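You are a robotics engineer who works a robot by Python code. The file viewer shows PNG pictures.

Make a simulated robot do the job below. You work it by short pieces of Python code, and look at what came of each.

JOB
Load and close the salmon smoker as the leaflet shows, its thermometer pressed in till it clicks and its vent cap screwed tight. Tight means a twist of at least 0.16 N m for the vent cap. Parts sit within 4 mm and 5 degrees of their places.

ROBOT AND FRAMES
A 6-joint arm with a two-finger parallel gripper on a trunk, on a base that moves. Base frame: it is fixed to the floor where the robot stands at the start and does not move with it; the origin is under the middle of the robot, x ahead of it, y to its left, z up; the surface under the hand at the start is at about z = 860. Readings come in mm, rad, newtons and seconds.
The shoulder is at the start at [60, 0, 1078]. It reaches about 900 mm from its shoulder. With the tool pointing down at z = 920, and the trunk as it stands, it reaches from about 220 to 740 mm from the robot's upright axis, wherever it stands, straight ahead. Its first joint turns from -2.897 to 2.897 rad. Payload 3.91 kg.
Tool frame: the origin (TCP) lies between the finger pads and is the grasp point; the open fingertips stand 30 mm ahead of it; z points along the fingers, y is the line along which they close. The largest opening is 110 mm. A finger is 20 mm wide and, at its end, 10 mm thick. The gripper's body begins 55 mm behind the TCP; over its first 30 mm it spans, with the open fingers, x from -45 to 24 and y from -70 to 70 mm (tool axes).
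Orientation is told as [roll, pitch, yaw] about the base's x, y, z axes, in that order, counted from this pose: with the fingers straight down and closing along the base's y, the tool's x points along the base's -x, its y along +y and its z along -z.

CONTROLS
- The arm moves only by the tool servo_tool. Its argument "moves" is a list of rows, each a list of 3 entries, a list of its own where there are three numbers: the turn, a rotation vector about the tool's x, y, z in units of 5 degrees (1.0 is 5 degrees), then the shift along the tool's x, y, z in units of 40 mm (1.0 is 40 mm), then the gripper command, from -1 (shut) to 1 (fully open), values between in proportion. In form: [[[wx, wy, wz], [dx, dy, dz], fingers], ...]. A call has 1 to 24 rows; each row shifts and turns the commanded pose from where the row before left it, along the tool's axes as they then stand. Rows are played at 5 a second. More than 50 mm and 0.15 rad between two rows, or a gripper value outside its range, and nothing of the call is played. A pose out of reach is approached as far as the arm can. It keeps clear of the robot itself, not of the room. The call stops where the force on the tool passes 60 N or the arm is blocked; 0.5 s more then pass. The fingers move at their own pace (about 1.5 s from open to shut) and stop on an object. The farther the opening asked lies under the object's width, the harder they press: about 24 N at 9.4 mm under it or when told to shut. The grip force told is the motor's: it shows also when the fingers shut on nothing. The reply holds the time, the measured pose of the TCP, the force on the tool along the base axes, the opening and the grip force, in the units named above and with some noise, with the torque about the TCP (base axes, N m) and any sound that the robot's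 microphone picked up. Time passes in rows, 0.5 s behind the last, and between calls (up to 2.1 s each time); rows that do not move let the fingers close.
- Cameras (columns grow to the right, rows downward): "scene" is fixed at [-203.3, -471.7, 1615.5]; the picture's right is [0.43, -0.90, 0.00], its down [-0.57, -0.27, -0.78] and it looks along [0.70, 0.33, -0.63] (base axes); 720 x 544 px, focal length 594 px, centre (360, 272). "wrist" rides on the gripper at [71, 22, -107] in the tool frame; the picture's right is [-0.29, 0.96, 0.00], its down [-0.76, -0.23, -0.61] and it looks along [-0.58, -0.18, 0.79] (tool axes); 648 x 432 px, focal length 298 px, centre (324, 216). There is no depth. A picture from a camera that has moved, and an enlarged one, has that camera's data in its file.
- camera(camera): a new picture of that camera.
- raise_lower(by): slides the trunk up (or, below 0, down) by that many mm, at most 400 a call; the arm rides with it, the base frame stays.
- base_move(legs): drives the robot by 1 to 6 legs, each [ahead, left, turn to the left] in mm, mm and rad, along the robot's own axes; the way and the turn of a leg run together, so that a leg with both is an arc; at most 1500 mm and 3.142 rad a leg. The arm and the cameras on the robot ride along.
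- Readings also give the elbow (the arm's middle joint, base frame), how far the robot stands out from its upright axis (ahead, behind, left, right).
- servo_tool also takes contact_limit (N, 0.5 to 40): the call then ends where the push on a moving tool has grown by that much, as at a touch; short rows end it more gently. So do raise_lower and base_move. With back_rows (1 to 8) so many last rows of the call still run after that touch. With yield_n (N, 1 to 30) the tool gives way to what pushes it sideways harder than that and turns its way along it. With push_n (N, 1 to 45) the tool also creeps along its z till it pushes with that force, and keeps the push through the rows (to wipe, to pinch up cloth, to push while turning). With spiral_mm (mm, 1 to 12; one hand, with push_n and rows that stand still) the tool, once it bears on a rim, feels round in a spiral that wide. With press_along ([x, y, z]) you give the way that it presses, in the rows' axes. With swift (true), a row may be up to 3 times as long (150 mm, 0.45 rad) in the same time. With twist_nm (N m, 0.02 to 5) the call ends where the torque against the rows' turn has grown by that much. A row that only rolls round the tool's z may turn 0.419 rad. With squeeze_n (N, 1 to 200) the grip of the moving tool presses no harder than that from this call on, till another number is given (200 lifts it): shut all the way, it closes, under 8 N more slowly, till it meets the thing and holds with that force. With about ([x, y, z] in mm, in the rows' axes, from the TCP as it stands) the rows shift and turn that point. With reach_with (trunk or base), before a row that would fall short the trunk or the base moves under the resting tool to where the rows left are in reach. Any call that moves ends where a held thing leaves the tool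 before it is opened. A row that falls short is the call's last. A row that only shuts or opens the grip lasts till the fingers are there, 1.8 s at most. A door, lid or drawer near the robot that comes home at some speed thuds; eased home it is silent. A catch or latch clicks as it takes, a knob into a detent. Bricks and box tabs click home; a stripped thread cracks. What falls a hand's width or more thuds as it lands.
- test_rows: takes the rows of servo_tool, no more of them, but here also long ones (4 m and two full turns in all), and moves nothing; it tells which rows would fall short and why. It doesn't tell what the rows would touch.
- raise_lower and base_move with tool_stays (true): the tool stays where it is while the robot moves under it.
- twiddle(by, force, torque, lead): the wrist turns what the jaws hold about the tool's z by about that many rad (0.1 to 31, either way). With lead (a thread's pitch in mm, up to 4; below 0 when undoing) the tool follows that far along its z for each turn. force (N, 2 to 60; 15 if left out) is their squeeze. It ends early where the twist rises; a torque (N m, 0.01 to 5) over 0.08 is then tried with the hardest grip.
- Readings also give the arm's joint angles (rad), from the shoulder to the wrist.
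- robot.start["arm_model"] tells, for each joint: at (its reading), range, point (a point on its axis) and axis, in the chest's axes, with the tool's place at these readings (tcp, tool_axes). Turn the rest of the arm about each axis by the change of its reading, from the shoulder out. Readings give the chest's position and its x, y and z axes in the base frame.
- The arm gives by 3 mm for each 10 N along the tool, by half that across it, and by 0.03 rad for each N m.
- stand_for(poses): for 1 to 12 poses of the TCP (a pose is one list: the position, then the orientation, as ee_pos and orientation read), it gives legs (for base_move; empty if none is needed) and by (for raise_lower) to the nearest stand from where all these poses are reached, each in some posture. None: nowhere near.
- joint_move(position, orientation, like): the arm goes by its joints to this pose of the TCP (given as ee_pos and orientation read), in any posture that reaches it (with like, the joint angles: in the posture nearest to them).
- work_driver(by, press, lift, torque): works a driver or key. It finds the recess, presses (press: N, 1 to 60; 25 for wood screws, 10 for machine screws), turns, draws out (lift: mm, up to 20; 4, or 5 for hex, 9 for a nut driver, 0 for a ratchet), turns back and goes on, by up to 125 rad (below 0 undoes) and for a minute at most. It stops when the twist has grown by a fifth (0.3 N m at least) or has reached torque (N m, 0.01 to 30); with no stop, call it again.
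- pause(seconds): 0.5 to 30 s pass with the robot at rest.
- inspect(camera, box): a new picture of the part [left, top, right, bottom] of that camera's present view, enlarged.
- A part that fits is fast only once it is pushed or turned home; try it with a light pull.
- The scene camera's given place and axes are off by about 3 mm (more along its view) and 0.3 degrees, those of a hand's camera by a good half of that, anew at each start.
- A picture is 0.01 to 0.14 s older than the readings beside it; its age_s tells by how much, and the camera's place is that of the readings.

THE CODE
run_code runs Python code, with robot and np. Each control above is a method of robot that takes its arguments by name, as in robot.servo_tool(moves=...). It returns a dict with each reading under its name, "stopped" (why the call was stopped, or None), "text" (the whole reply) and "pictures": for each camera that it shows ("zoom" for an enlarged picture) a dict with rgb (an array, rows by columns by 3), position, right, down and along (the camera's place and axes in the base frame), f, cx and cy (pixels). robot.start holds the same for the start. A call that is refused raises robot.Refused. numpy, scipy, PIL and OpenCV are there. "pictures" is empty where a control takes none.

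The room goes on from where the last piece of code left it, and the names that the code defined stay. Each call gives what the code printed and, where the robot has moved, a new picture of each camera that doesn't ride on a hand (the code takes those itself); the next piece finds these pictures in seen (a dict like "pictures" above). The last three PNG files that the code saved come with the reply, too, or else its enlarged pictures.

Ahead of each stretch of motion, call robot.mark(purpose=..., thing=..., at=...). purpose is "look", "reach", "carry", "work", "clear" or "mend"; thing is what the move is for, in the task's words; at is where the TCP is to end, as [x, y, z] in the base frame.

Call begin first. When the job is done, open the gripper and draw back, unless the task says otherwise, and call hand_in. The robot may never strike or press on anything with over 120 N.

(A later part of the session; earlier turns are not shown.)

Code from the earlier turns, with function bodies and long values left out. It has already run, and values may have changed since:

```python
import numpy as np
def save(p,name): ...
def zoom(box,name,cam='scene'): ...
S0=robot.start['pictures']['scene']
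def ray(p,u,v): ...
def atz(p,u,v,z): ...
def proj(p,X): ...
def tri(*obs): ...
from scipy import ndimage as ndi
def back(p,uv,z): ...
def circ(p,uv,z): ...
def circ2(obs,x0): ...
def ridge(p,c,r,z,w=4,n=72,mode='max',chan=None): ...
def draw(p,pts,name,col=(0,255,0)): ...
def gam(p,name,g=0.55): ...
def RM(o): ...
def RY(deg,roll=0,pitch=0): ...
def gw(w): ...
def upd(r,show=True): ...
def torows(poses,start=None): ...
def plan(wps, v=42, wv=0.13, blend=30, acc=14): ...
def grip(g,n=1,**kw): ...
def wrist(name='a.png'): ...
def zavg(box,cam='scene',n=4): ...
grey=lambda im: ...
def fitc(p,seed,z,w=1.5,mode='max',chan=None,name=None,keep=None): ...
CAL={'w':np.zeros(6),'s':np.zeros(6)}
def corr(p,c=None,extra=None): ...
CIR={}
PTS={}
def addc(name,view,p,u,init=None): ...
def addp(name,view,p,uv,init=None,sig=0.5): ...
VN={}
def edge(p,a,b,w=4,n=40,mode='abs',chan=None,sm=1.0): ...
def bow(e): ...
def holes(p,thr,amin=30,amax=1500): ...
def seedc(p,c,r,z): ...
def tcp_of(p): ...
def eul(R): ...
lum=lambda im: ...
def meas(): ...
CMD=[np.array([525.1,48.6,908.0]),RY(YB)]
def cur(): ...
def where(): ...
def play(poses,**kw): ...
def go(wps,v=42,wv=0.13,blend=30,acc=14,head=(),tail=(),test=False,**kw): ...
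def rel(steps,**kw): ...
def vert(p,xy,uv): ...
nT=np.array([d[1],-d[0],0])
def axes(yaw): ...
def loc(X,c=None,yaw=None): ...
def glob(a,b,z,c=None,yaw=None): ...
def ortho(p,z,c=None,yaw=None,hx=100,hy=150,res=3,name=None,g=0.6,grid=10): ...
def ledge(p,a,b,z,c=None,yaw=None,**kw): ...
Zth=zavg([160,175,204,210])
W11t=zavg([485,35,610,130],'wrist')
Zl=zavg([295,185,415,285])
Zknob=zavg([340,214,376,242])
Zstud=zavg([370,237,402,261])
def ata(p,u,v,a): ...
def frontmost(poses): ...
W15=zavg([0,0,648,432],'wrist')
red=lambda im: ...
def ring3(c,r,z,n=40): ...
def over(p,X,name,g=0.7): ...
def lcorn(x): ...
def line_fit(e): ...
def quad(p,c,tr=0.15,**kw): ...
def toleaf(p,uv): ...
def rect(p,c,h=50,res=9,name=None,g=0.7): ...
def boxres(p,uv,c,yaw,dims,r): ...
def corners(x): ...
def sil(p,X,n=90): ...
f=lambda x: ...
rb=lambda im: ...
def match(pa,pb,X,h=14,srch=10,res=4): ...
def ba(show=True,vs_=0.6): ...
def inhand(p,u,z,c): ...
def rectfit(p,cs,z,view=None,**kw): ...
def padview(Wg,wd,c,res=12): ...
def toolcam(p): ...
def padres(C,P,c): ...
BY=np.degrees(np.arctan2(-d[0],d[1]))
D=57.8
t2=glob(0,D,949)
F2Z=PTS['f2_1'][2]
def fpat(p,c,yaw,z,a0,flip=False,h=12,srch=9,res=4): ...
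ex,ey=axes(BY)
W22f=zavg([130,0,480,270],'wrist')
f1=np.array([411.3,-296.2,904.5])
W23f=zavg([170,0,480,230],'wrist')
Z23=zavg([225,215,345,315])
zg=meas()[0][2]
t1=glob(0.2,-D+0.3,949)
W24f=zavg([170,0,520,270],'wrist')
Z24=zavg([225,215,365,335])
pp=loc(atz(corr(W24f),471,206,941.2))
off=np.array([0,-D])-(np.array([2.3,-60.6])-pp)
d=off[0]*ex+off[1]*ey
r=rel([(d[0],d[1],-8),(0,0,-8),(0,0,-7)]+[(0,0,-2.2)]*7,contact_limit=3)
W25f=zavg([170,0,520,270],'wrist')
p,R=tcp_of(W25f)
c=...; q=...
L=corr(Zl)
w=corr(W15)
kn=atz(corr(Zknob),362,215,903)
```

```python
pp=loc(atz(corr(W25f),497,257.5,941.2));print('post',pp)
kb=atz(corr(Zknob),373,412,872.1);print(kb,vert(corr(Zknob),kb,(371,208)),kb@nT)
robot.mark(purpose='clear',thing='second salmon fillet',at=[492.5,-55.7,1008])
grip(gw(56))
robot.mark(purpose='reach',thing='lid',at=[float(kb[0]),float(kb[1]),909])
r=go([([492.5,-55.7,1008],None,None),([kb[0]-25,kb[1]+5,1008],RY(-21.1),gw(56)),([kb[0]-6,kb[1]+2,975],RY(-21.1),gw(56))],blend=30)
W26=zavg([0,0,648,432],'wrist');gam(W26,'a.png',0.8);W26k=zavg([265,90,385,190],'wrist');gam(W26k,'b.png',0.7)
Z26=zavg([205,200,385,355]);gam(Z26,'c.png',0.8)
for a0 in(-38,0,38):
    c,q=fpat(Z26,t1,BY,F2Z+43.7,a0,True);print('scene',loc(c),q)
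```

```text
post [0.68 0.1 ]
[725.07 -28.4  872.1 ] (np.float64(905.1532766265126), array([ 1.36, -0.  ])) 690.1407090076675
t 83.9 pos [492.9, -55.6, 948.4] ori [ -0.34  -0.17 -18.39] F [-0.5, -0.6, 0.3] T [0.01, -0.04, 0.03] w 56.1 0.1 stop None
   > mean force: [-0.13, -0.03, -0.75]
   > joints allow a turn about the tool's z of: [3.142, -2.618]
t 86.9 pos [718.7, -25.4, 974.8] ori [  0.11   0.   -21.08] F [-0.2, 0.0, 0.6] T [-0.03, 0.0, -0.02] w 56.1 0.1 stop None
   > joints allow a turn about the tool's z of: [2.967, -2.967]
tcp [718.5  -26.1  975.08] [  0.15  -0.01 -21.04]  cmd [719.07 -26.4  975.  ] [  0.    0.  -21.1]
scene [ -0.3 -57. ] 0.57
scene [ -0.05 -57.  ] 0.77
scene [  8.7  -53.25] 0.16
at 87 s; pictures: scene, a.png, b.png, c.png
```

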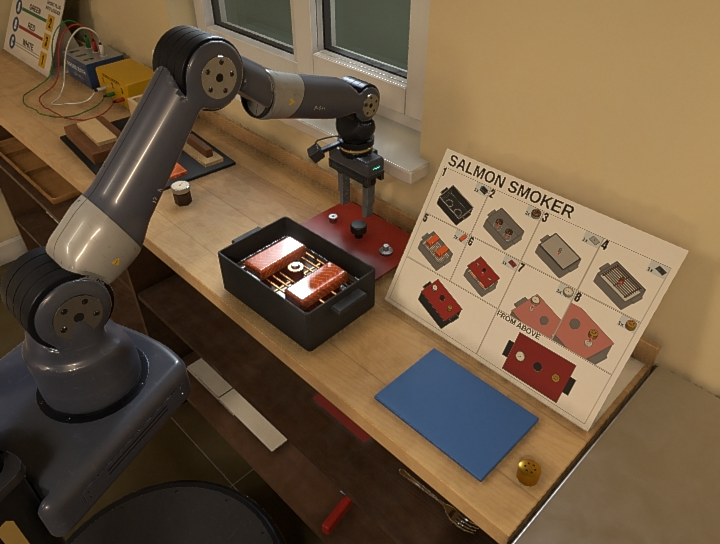

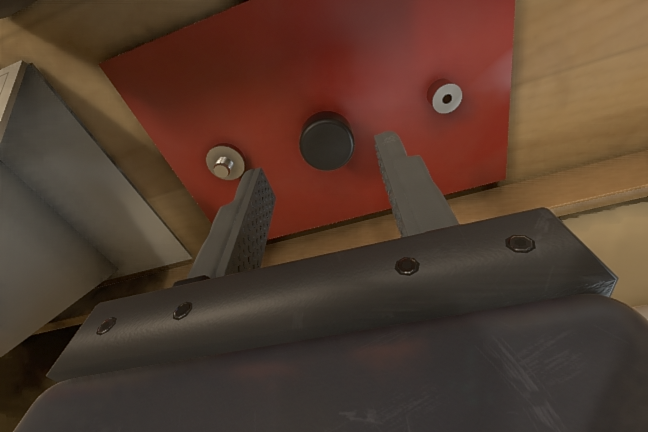

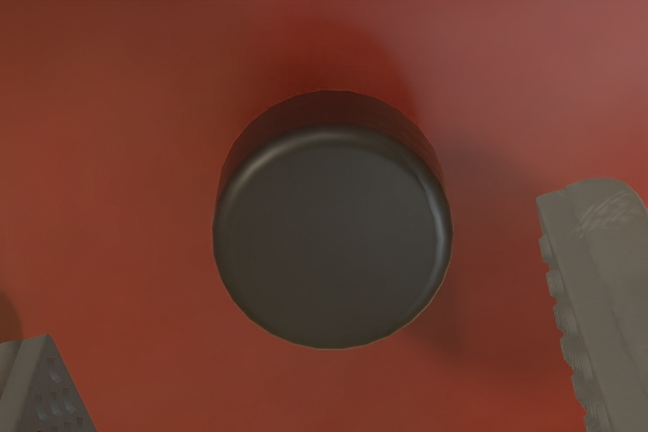

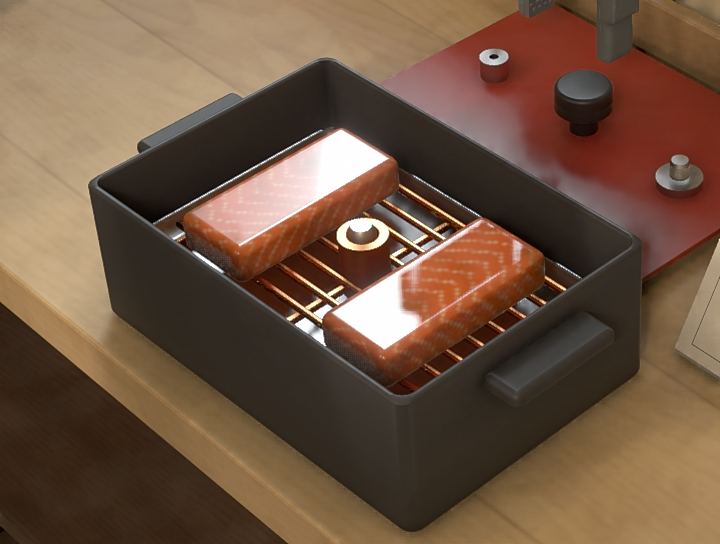

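```python
W26b=zavg([415,70,480,122],'wrist');W26s=zavg([192,135,262,190],'wrist');gam(W26b,'a.png',0.7);gam(W26s,'b.png',0.7);gam(Zstud,'c.png',0.7)
rg=lambda im:im[...,1]/(im[...,0]+1)*200
print(ledge(W26,(110,59),(240,3),872,kb,-21.1,chan=rg),ledge(W26,(105,72),(205,215),872,kb,-21.1,chan=rg),ledge(W26,(515,8),(506,170),872,kb,-21.1,chan=rg),ledge(W26,(275,238),(385,210),872,kb,-21.1,chan=rg),sep='\n')
print(circ(corr(W26k),[(213,237),(453,228),(333,349),(250,318),(420,312)],902))
```

```text
('a', -84.23, 'mid', -83.03, 'yaw', 0.97, 'sd', 0.07)
('b', -125.49, 'mid', -126.13, 'yaw', 0.85, 'sd', 0.08)
('b', 125.54, 'mid', 125.96, 'yaw', 1.19, 'sd', 0.08)
('a', 88.37, 'mid', 88.76, 'yaw', 1.38, 'sd', 0.06)
(array([726.33, -28.71,  17.84]), np.float64(0.05882777862936714))
at 87 s; pictures: a.png, b.png, c.png
```

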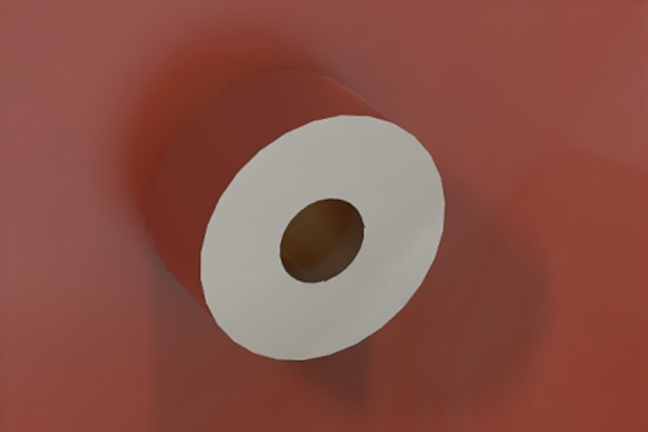

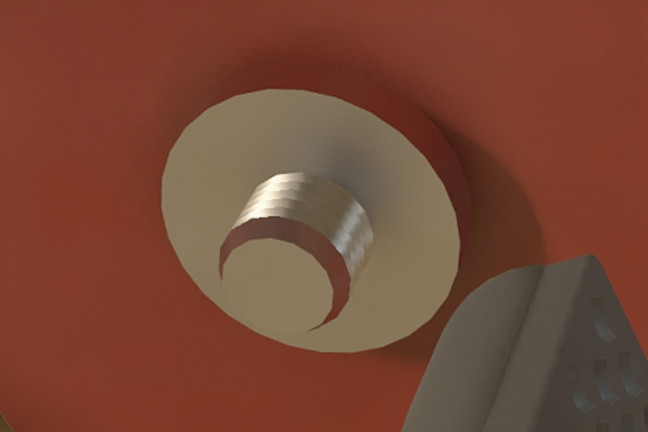

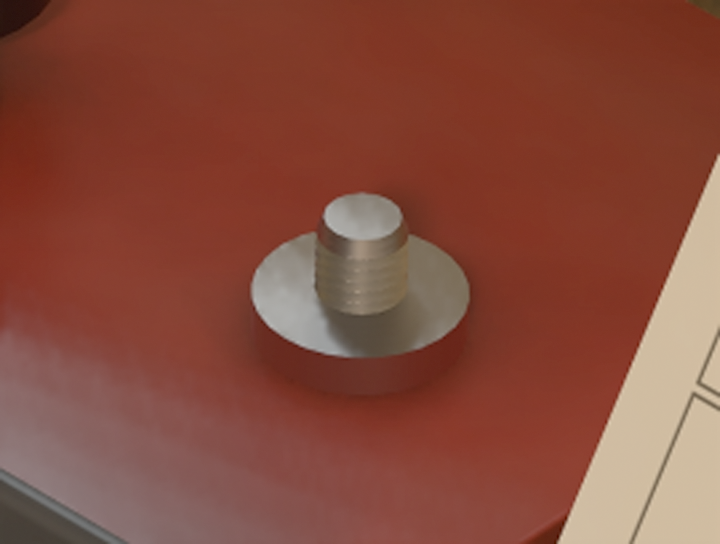

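```python
addp('boss','26',W26b,(322,240.5),sig=0.1);addp('stud','26',W26s,(277.5,287),[698,-104,890],0.1);addp('stud','s',Zstud,(362.5,215.5),sig=0.3)
ba(False);print(CAL,PTS,VN['26'])
BC=(CIR['ringN'][:2]+CIR['ringF'][:2])/2;print(BC)
LC=(PTS['boss']+PTS['stud'])/2;d=PTS['boss']-PTS['stud'];LY=np.degrees(np.arctan2(-d[0],d[1]));print(LC,LY,np.linalg.norm(d[:2])/2)
w=corr(W26b,None,VN['26']);print('socket bore',circ(w,[(280,252),(364,229),(331,198),(313,283)],PTS['boss'][2]),'boss',circ(w,[(201,266),(444,208),(350,115),(293,360)],PTS['boss'][2]))
s_=corr(Zstud);print('collar z',vert(s_,PTS['stud'],(360.5,292)),'stud dia',np.linalg.norm(atz(s_,314,240,886)-atz(s_,408,240,886)),'collar dia',np.linalg.norm(atz(s_,251,292,878)-atz(s_,470,292,878)))
kc=np.array([726.2,-28.6,909])
r=go([(kc+[0,0,35],RY(-20),None),(kc,None,gw(52))],v=26,acc=10,tail=[-1],squeeze_n=200)
assert 33<r['grip_width']<38
W27=zavg([0,0,648,432],'wrist');gam(W27,'a.png',0.8);p27,R27=meas()
robot.mark(purpose='carry',thing='lid',at=[float(BC[0]),float(BC[1]),991])
r=go([(kc+[0,0,20],None,None),([kc[0]-20,kc[1]+9,1014],None,None),([*BC,1020],RY(BY),None),([*BC,1010],None,None)],v=28,acc=8,blend=14)
W28=zavg([0,0,648,432],'wrist');gam(W28,'b.png',0.8)
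Z28=zavg([205,180,385,355]);gam(Z28,'c.png',0.8)
```

```text
{'w': array([ 1.22,  0.66,  1.05, -0.03,  0.02, -0.02]), 's': array([-0.21,  0.89, -5.35, -0.12, -0.1 , -0.07])} {'cap': array([ 318.62, -487.46,  881.41]), 'post': array([615.85, 269.63, 906.89]), 'dial': array([688.19, 410.99, 906.77]), 'boss': array([753.4 ,  47.37, 885.88]), 'f2_0': array([ 334.35, -404.44,  892.09]), 'f2_1': array([ 363.79, -384.94,  892.19]), 'f2_2': array([ 393.42, -365.46,  892.09]), 'pad': array([ 9.83,  1.12, 29.12]), 'stud': array([ 698.61, -103.48,  890.52])} [ 0.24 -0.48 -0.18  0.01  0.01  0.  ]
[511.62  -1.59]
[726.01 -28.05 888.2 ] -19.96196669808007 80.24624534461378
socket bore (array([753.46,  47.36,   3.14]), np.float64(0.014463488334587372)) boss (array([753.46,  47.34,   9.05]), np.float64(0.02348595897647655))
collar z (np.float64(878.1580320563943), array([-0.08, -0.  ])) stud dia 12.079801266029161 collar dia 28.251147025521608
t 89.0 pos [725.2, -27.4, 908.8] ori [  0.34  -0.11 -20.  ] F [0.8, -0.6, -0.2] T [-0.05, -0.01, 0.02] w 35.4 23.9 stop None
   > joints allow a turn about the tool's z of: [2.967, -2.967]
tcp [725.72 -27.49 908.89] [  0.34  -0.01 -20.01]  cmd [726.2 -28.6 909. ] [  0.   0. -20.]
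t 92.2 pos [509.7, -0.7, 1009.8] ori [  0.11   0.17 -18.62] F [0.6, -1.2, -5.9] T [0.01, -0.02, -0.02] w 35.5 23.9 stop None
   > joints allow a turn about the tool's z of: [3.142, -2.793]
tcp [ 509.79   -0.51 1009.49] [  0.12   0.19 -18.54]  cmd [ 511.62   -1.59 1010.  ] [  0.     0.   -18.33]
at 92 s; pictures: scene, a.png, b.png, c.png
```

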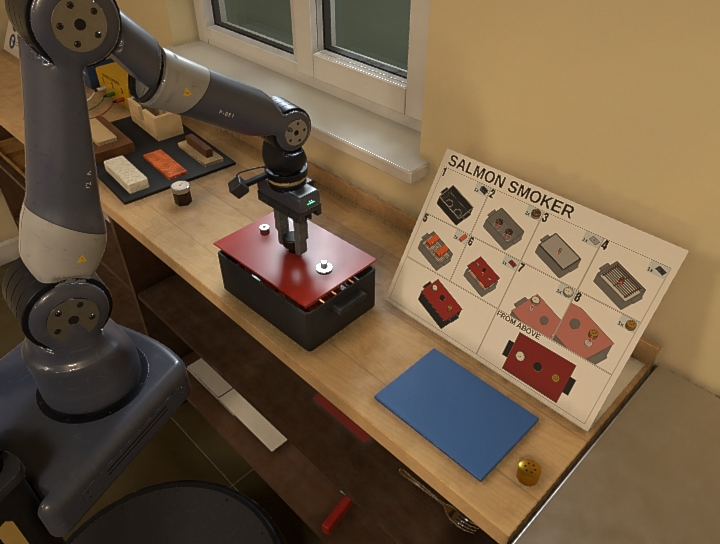

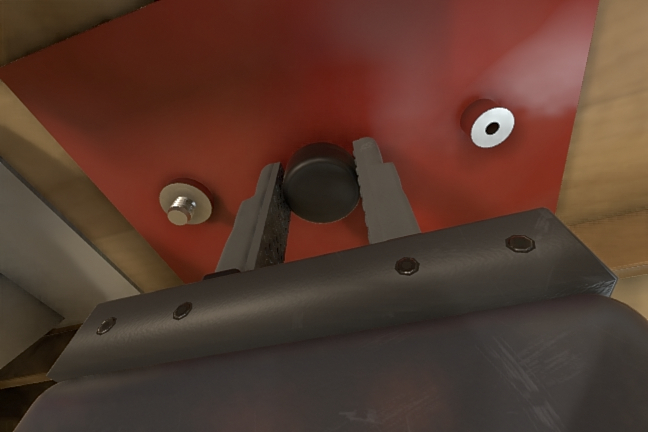

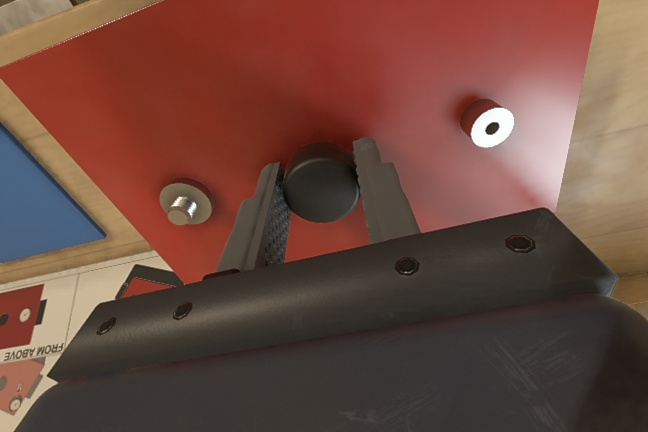

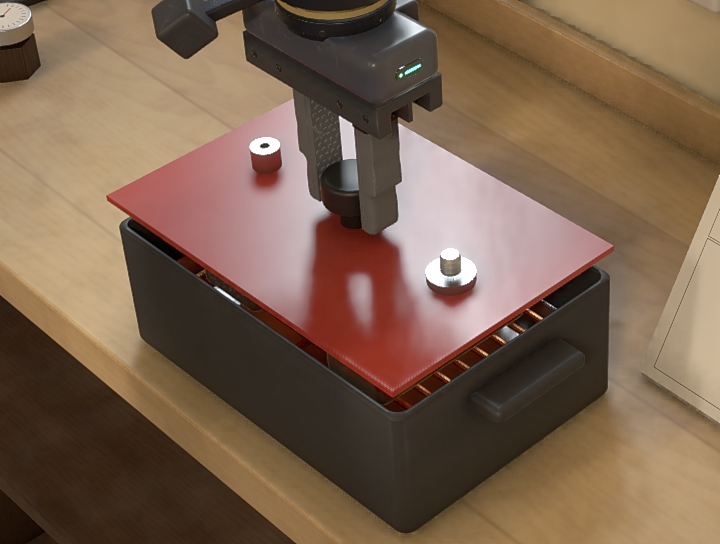

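```python
def zat(X,cam,half=22,n=4):
    base=corr(S0) if cam=='scene' else corr(robot.camera(camera='wrist')['pictures']['wrist'])
    u,v=proj(base,X);k=1.32 if cam=='scene' else 1.5
    return zavg([int(u-half*k),int(v-half),int(u+half*k),int(v+half)],cam,n)
def blob(p,X,rad,dark=True):
    q=corr(p);uv=proj(q,X);rp=rad*q['f']/np.linalg.norm(X-q['position'])
    g=np.asarray(p['rgb'],float).mean(2);yy,xx=np.mgrid[:g.shape[0],:g.shape[1]];m=np.hypot(xx-uv[0],yy-uv[1])<rp
    lo,hi=np.percentile(g[m],[3,90]);b=(g<(lo+hi)/2) if dark else (g>(lo+hi)/2)
    l,n=ndi.label(b&m);cs=[(np.array(ndi.center_of_mass(l==i))[::-1]+.5) for i in range(1,n+1) if (l==i).sum()>60]
    return min(cs,key=lambda c:np.linalg.norm(c-uv))
dz=1009.5-908.9
Xb=glob(-1.5,80,885.9+dz);Xs=glob(-1.5,-80,890.5+dz)
a=zat(Xb,'wrist',30);b=zat(Xb,'scene',14);ua,ub=blob(a,Xb,7),blob(b,Xb,6);print(ua,ub)
Xb,e=tri((corr(a),*ua),(corr(b),*ub));print('socket',loc(Xb),Xb[2],e)
a=zat(Xs,'wrist',34);b=zat(Xs,'scene',14);gam(a,'a.png',.8);gam(b,'b.png',1.5)
im=ortho(corr(Z28),872+dz,name='c.png')
```

```text
[334.06 204.07] [373.55 286.34]
socket [-1.81 80.55] 986.0392600853031 [0.4, 0.4]
at 92 s; pictures: a.png, b.png, c.png
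```

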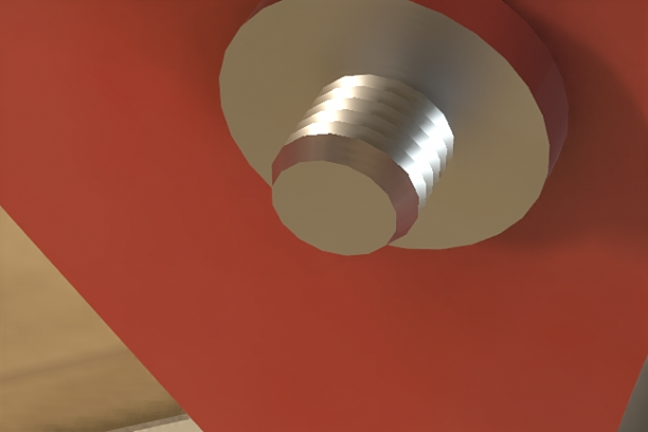

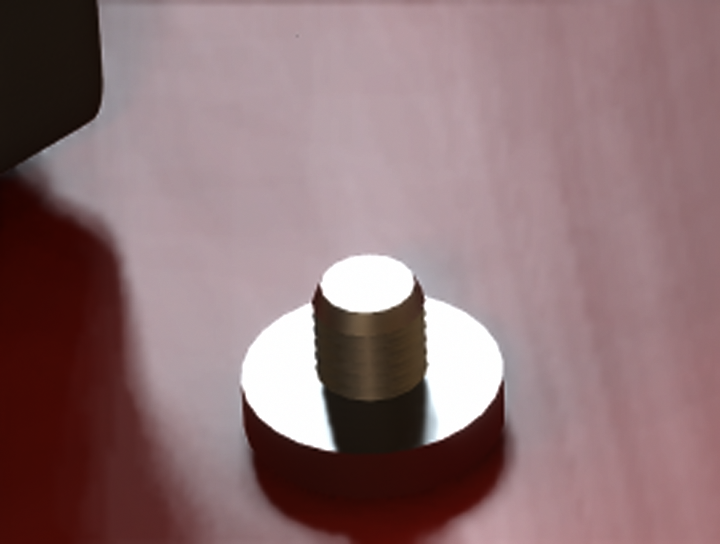

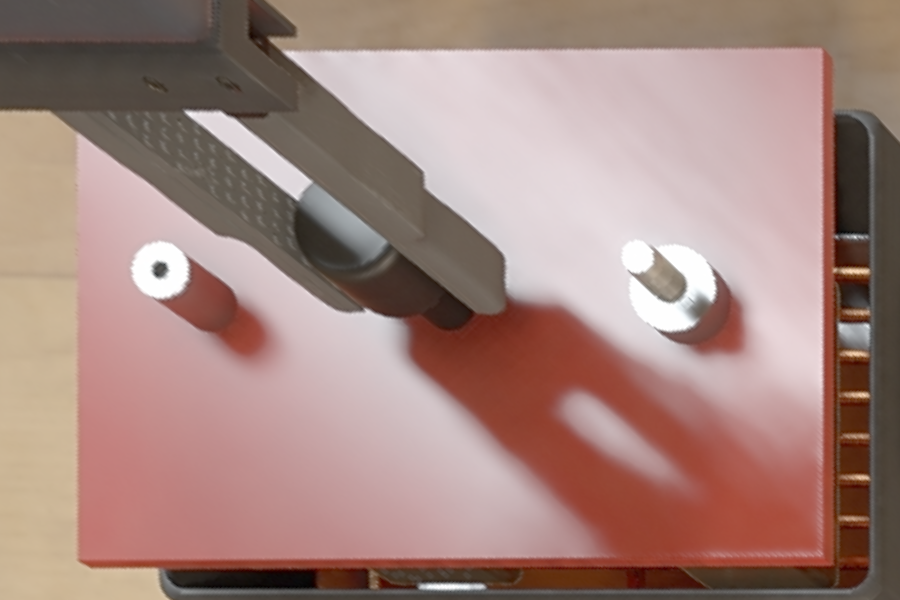

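```python
Xs,e=tri((corr(a),334.5,208),(corr(b),367.5,283));print('stud',loc(Xs),Xs[2],e)
off=-loc((Xs+Xb)/2);d=loc(Xb)-loc(Xs);yw=np.degrees(np.arctan2(-d[0],d[1]));print(off,yw)
d=off[0]*ex+off[1]*ey
r=rel([(d[0],d[1],-4,-yw),(0,0,-3)]+[(0,0,-2.2)]*8,contact_limit=8)
Z29=zavg([205,180,385,355]);gam(Z29,'a.png',0.8);W29=zavg([0,0,648,432],'wrist');gam(W29,'b.png',0.8)
```

```text
stud [ -1.36 -79.43] 990.3358709127211 [0.6, 0.6]
[ 1.59 -0.56] 0.15904571115106292
t 94.7 pos [513.2, -3.0, 991.6] ori [  0.06   0.23 -18.39] F [0.8, 0.4, -5.1] T [0.22, -0.05, 0.05] w 35.5 24.4 stop stopped in row 10: the force on the tool changed by as much as was asked; the commanded pose now lies on the row's line, as far along as the tool got
   > joints allow a turn about the tool's z of: [3.142, -2.793]
   > stopped in row 10: the force on the tool changed by as much as was asked; the commanded pose now lies on the row's line, as far along as the tool got
tcp [512.6   -2.77 991.74] [  0.15   0.17 -18.46]  cmd [512.6   -2.77 991.74] [  0.15   0.17 -18.46]
at 95 s; pictures: scene, a.png, b.png
```

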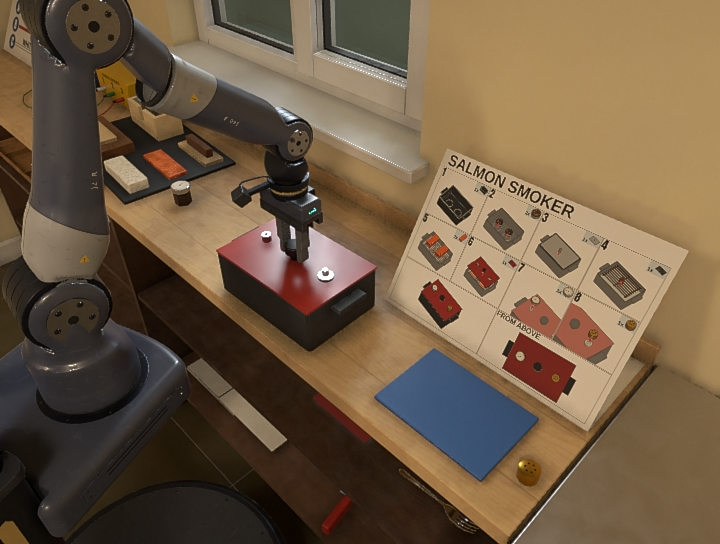

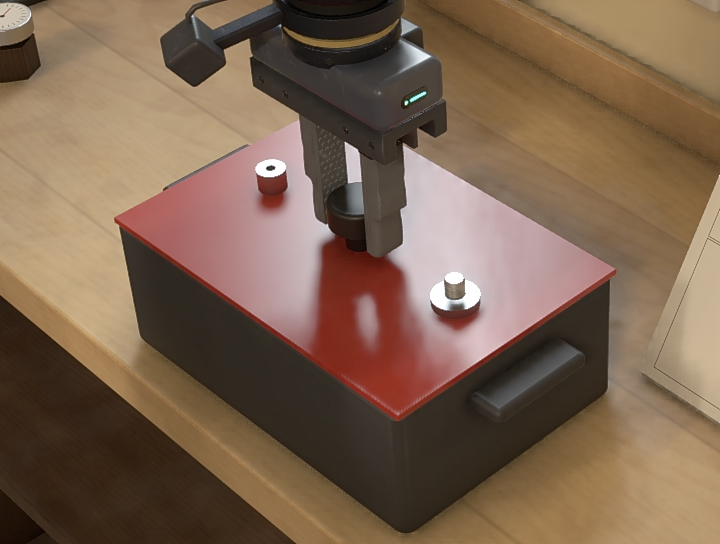

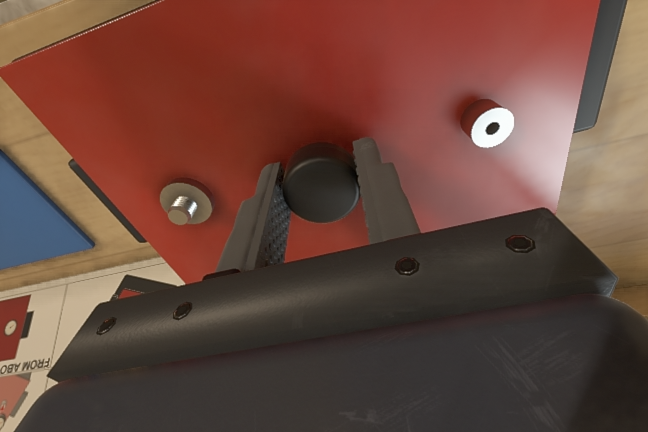

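```python
robot.mark(purpose='work',thing='lid',at=[float(BC[0]),float(BC[1]),990])
d=-0.9*ex+0.6*ey
r=rel([(d[0],d[1],-0.5),(0,0,-2),(0,0,-2),(0,0,-1.5),(0,0,0),(0,0,0)])
Z30=zavg([205,200,385,355]);gam(Z30,'a.png',0.7)
Zc1=zavg([285,290,345,335]);gam(Zc1,'b.png',0.6)
```

```text
t 95.9 pos [512.0, -2.3, 992.1] ori [  0.11  -0.29 -18.56] F [0.7, -1.4, 11.4] T [0.08, 0.02, 0.0] w 35.5 24.3 stop None
   > mean force: [0.44, -1.04, 10.91]
   > joints allow a turn about the tool's z of: [2.967, -2.793]
tcp [511.52  -2.13 992.41] [  0.12  -0.25 -18.52]  cmd [511.94  -1.91 985.74] [  0.15   0.17 -18.46]
at 96 s; pictures: scene, a.png, b.png
```

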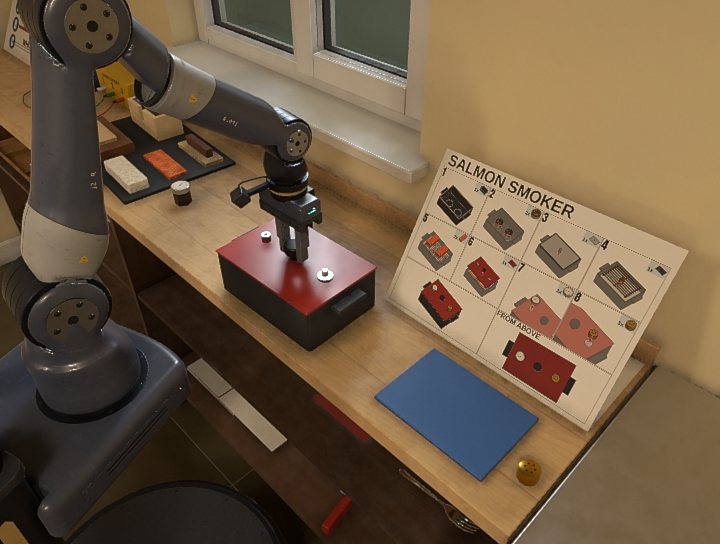

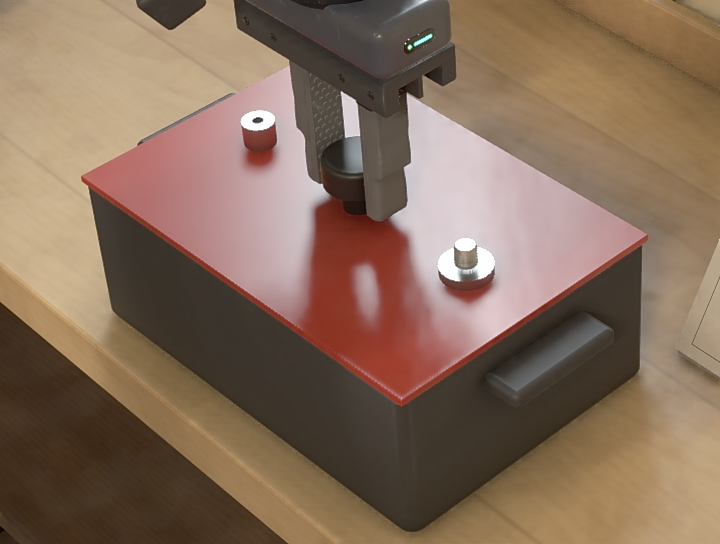

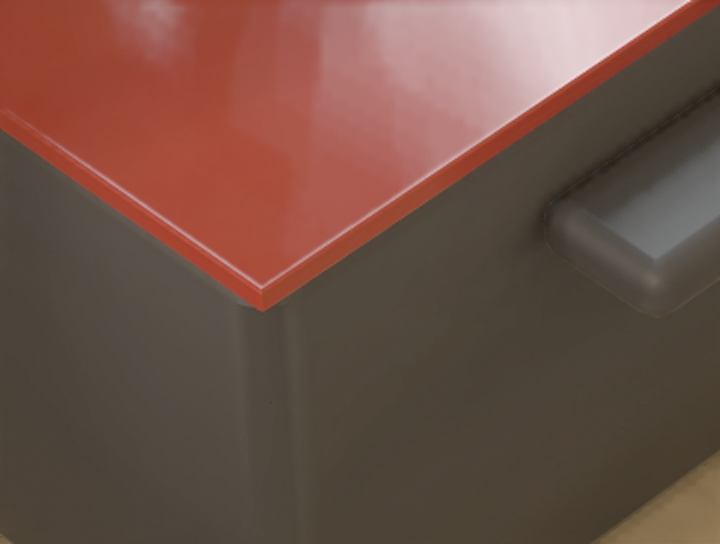

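```python
PA=zavg([492,325,582,408]);ca=toleaf(S0,[(537,368)])[0];rect(PA,ca,h=60,res=7,name='a.png')
PD=zavg([500,342,540,372]);cd=toleaf(S0,[(520,356)])[0];RD=rect(PD,cd,h=12,res=30,name='b.png')
P7=zavg([500,268,590,345]);c7=toleaf(S0,[(540,305)])[0];rect(P7,c7,h=55,res=8,name='c.png')
w=corr(W11t,None,VN['11']);dz_=PTS['dial'][2]
c=atz(w,386.5,238.5,dz_);n=atz(w,418,300,dz_-0.3)-c;print(c,np.degrees(np.arctan2(n[1],n[0])))
for uv in((462,299),(501,122)): n=atz(w,*uv,dz_-0.3)-c;print(np.degrees(np.arctan2(n[1],n[0])))
print(circ(w,[(227,295),(318,383),(548,160),(455,77),(460,318)],dz_-1.5))
t=corr(Zth);o=np.array(t['position']);v=(o-c)[:2];v/=np.linalg.norm(v);print('dial underside z',vert(t,c[:2]+19*v,(352,302)),vert(t,c[:2]+19*v,(340,234)))
```

```text
[688.18 410.98 906.77] 9.996765917484797
24.95443262112211
114.07453616859316
(array([688.79, 411.13,  20.59]), np.float64(0.2197827468211713))
dial underside z (np.float64(893.3000019228583), array([ 6.89, -1.52])) (np.float64(904.8593380547995), array([ 3.98, -0.88]))
at 96 s; pictures: a.png, b.png, c.png
```

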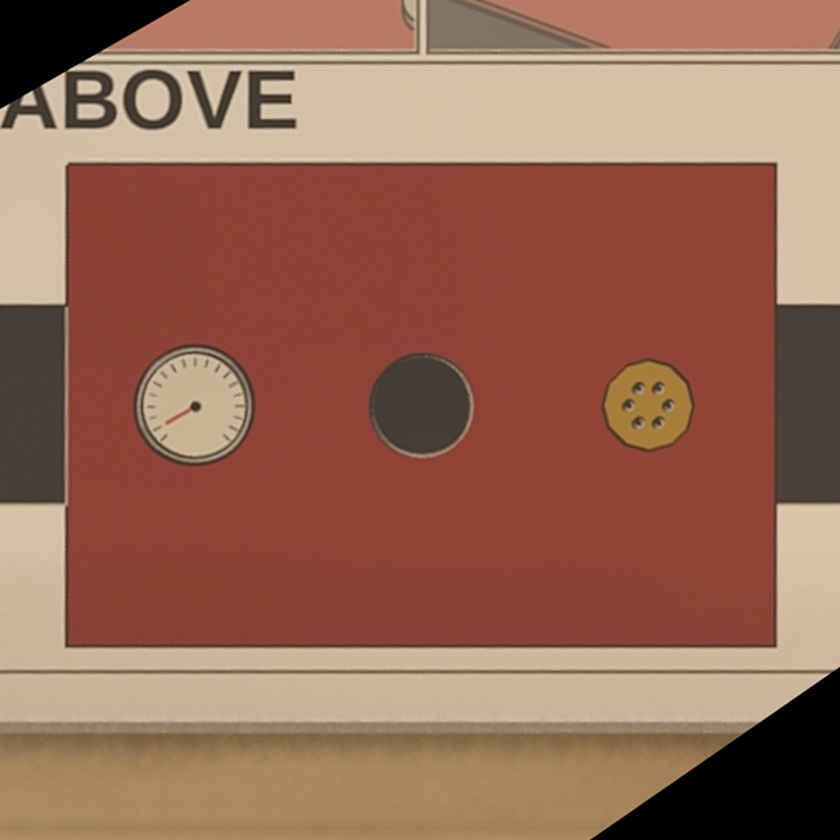

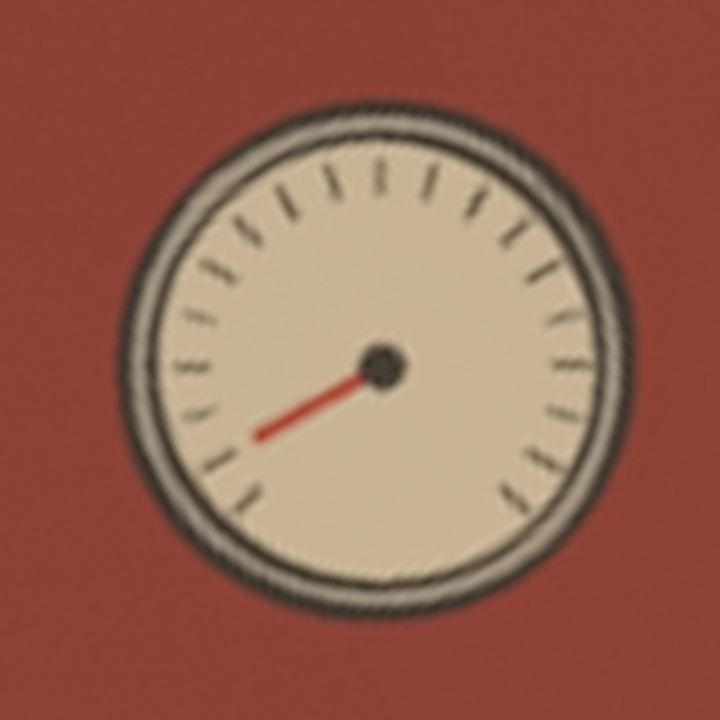

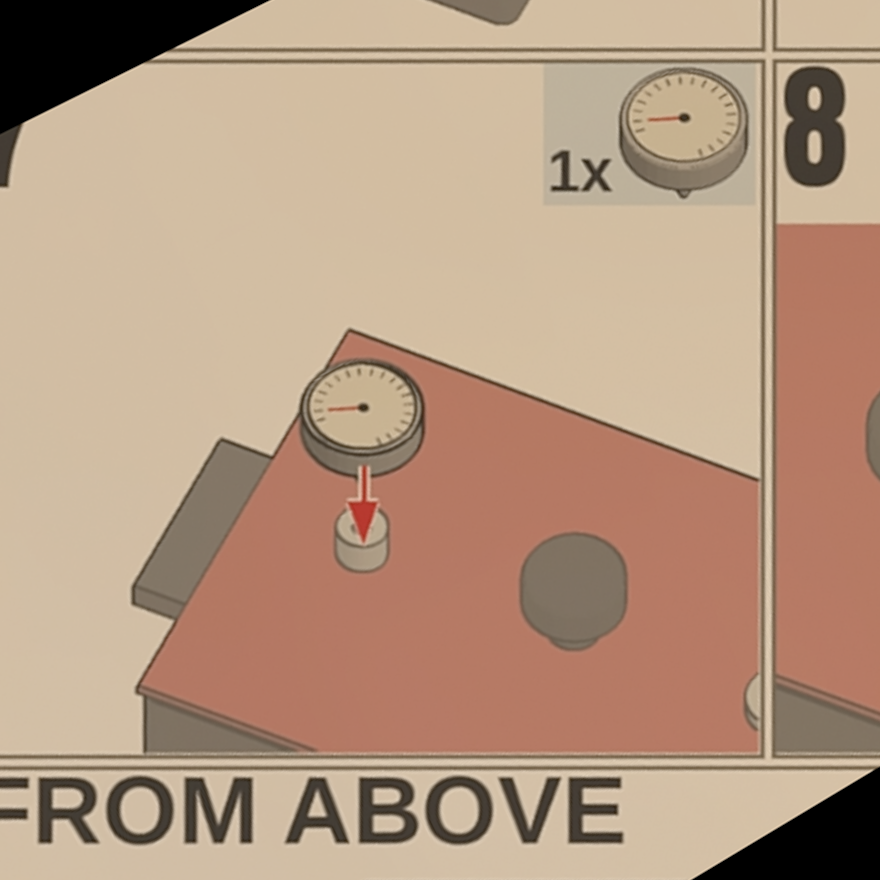

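```python
robot.mark(purpose='clear',thing='lid',at=[511.5,-2,1045])
r=rel([(0,0,5.5),(0,0,0,0,gw(54))])
CMD[:]=meas()
dl=PTS['dial'].copy()
robot.mark(purpose='reach',thing='thermometer',at=[float(dl[0]),float(dl[1]),922])
wp=[([511.7,-2,1045],RY(BY),None),([665,355,1045],RY(-60),gw(62)),([dl[0],dl[1],985],RY(-64),gw(62))]
r=go(wp,blend=22)
W31=zavg([0,0,648,432],'wrist');W31d=zavg([260,80,390,180],'wrist');gam(W31d,'a.png',0.8)
Z31=zavg([205,200,385,355]);im=ortho(corr(Z31),955,name='b.png')
Zb2=zat(glob(0,80,969),'scene',14);Zs2=zat(glob(0,-80,973.5),'scene',14);gam(Zs2,'c.png',1.5)
ub2=blob(Zb2,glob(0,80,969),6);print(loc(atz(corr(Zb2),*ub2,968.8)))
```

```text
t 97.4 pos [512.7, -0.8, 991.7] ori [  0.    -0.11 -18.28] F [-0.3, -0.2, 0.3] T [-0.01, -0.01, -0.02] w 54.4 0.0 stop None
   > joints allow a turn about the tool's z of: [2.967, -2.793]
tcp [512.36  -1.   991.41] [  0.03  -0.16 -18.34]  cmd [511.94  -1.91 991.24] [  0.15   0.17 -18.46]
t 101.4 pos [688.9, 410.0, 987.5] ori [  0.06   0.29 -63.88] F [-0.6, -0.2, 0.5] T [0.01, 0.02, 0.0] w 60.3 0.2 stop None
   > joints allow a turn about the tool's z of: [1.396, -4.538]
tcp [688.88 410.75 987.2 ] [  0.07   0.25 -63.88]  cmd [688.19 410.99 985.  ] [  0.   0. -64.]
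[-0.15 80.29]
at 101 s; pictures: scene, a.png, b.png, c.png
```

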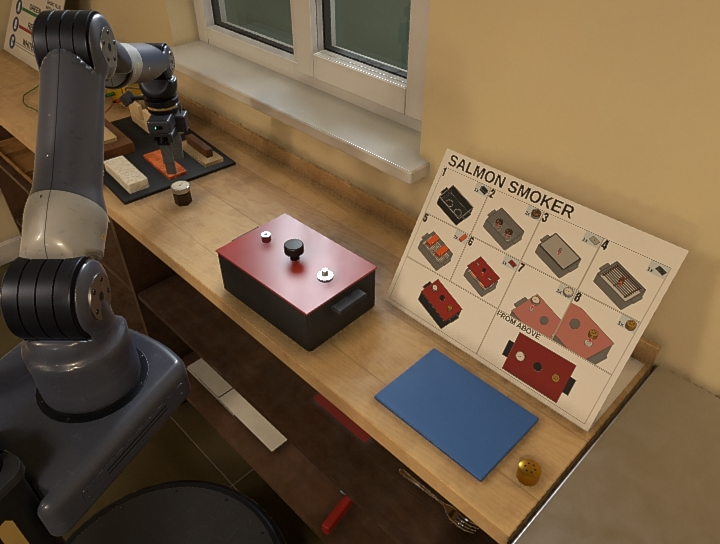

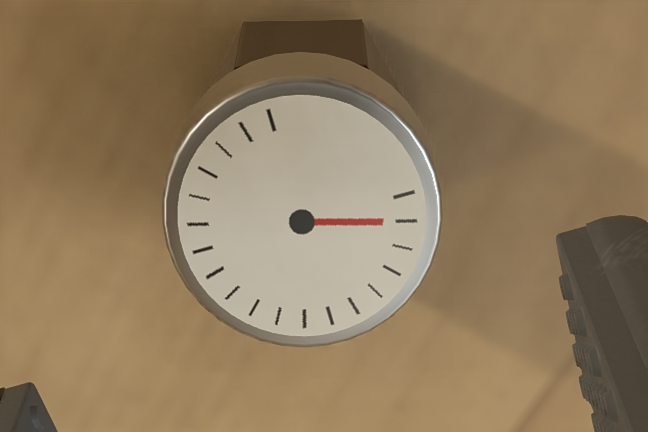

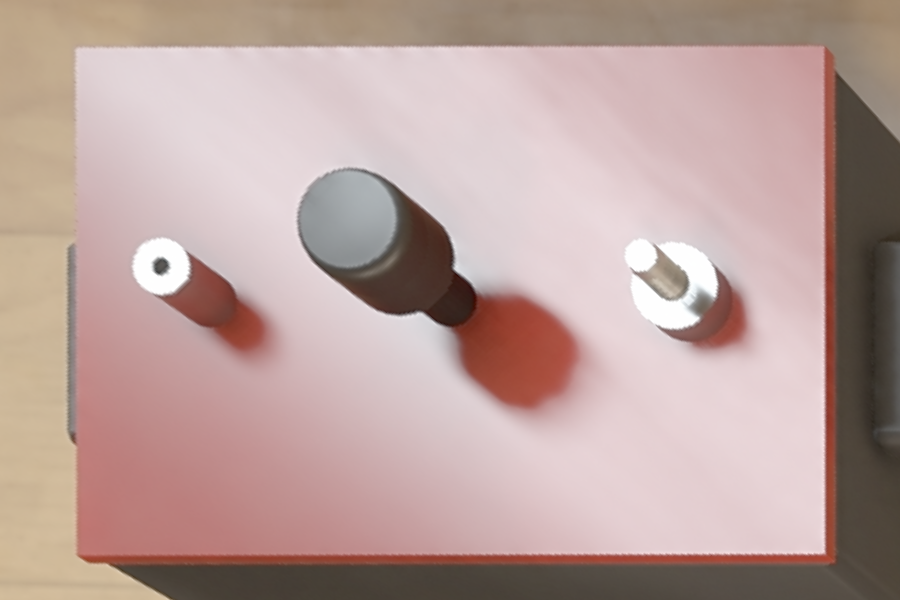

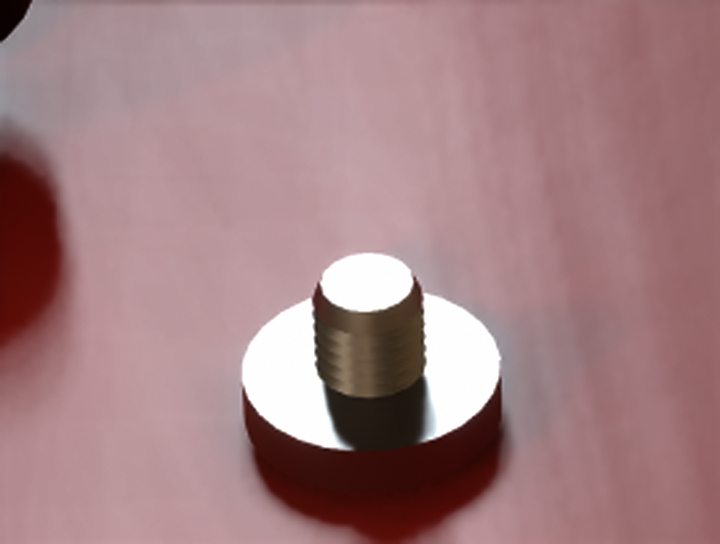

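```python
addp('dial','31',W31d,(301.5,222),sig=0.1);ba(False);print(CAL,PTS['dial'],VN['31'])
BC=(CIR['ringN'][:2]+CIR['ringF'][:2])/2;print(BC)
dl=PTS['dial'].copy();w=corr(W31d);n=atz(w,417,221,dl[2])-atz(w,187,224.5,dl[2]);NA=np.degrees(np.arctan2(n[1],n[0]));print(NA)
CMD[0]=CMD[0]+[0.4,-0.1,1.5];CMD[1]=RY(-63.95,0.03,0.12)
r=go([([dl[0],dl[1],922],RY(-64),gw(56))],v=24,acc=9,tail=[-1])
W32d=zavg([245,115,400,225],'wrist');gam(W32d,'a.png',0.8);p32,R32=meas()
u=blob(W32d,dl,5);p,R=tcp_of(W32d);X=atz(corr(W32d),*u,dl[2]+p[2]-p32[2]);dialT=R.T@(X-p);print(u,X,dialT)
z=zat(dl+[0,0,-10],'scene',24);gam(z,'b.png',0.7)
```

```text
{'w': array([ 1.21,  0.7 ,  0.84, -0.02,  0.03, -0.04]), 's': array([-0.16,  0.9 , -5.78, -0.11, -0.11, -0.09])} [687.75 411.1  907.06] [ 0.26  0.24  0.07 -0.01  0.01  0.  ]
[511.49  -1.48]
10.170081354706628
t 104.0 pos [687.8, 410.7, 921.5] ori [ -0.11   0.06 -64.11] F [-0.6, 0.4, 0.5] T [0.0, 0.01, 0.0] w 40.1 23.9 stop None
   > joints allow a turn about the tool's z of: [1.396, -4.538]
tcp [688.52 410.19 922.06] [ -0.16   0.01 -64.17]  cmd [687.75 411.1  922.  ] [  0.   0. -64.]
[321.86 266.42] [689.4  409.97 907.62] [ 0.19  0.33 15.  ]
at 104 s; pictures: scene, a.png, b.png
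```

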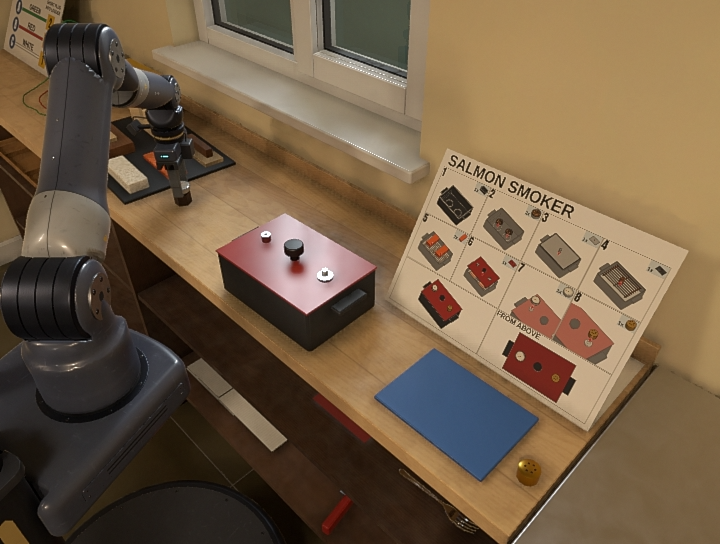

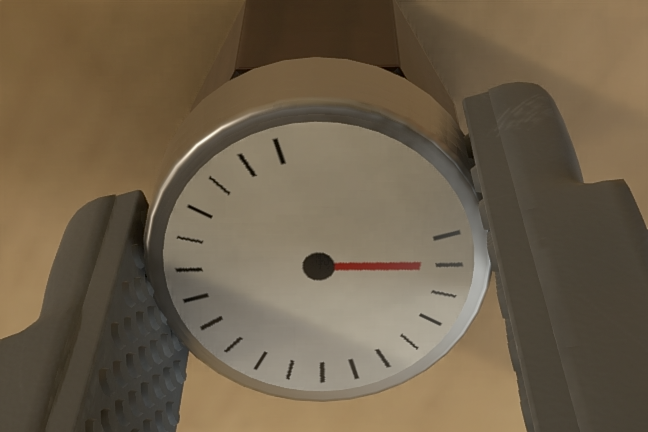

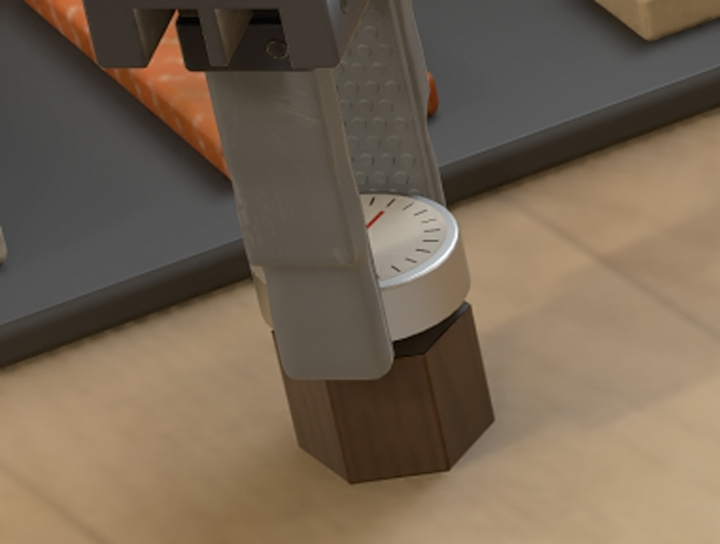

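```python
YT=-64+(BY+120-NA);sock=atz(corr(Zb2),*ub2,969);print(YT,sock)
robot.mark(purpose='carry',thing='thermometer',at=[float(sock[0]),float(sock[1]),1030])
r=go([([dl[0],dl[1],1000],None,None),([dl[0]-30,dl[1]-65,1068],RY(-48),None),([sock[0]+6,sock[1]+12,1068],RY(YT),None),([sock[0],sock[1],1062],None,None)],v=36,acc=9,blend=30)
W33d=zavg([245,85,400,225],'wrist');gam(W33d,'a.png',0.8)
Z33=zat(sock+[0,0,35],'scene',34);gam(Z33,'b.png',0.7)
z=zat(dl+[0,0,-25],'scene',24);gam(z,'c.png',0.7)
```

```text
27.49733163034435 [536.51  74.78 969.  ]
t 109.0 pos [534.5, 74.6, 1061.4] ori [ 0.17  0.34 27.1 ] F [0.5, -1.4, -0.8] T [0.03, 0.01, 0.02] w 40.1 23.6 stop None
   > joints allow a turn about the tool's z of: [3.665, -2.269]
tcp [ 534.91   74.98 1061.1 ] [ 0.14  0.32 27.13]  cmd [ 536.51   74.78 1062.  ] [ 0.   0.  27.5]
at 109 s; pictures: scene, a.png, b.png, c.png
```

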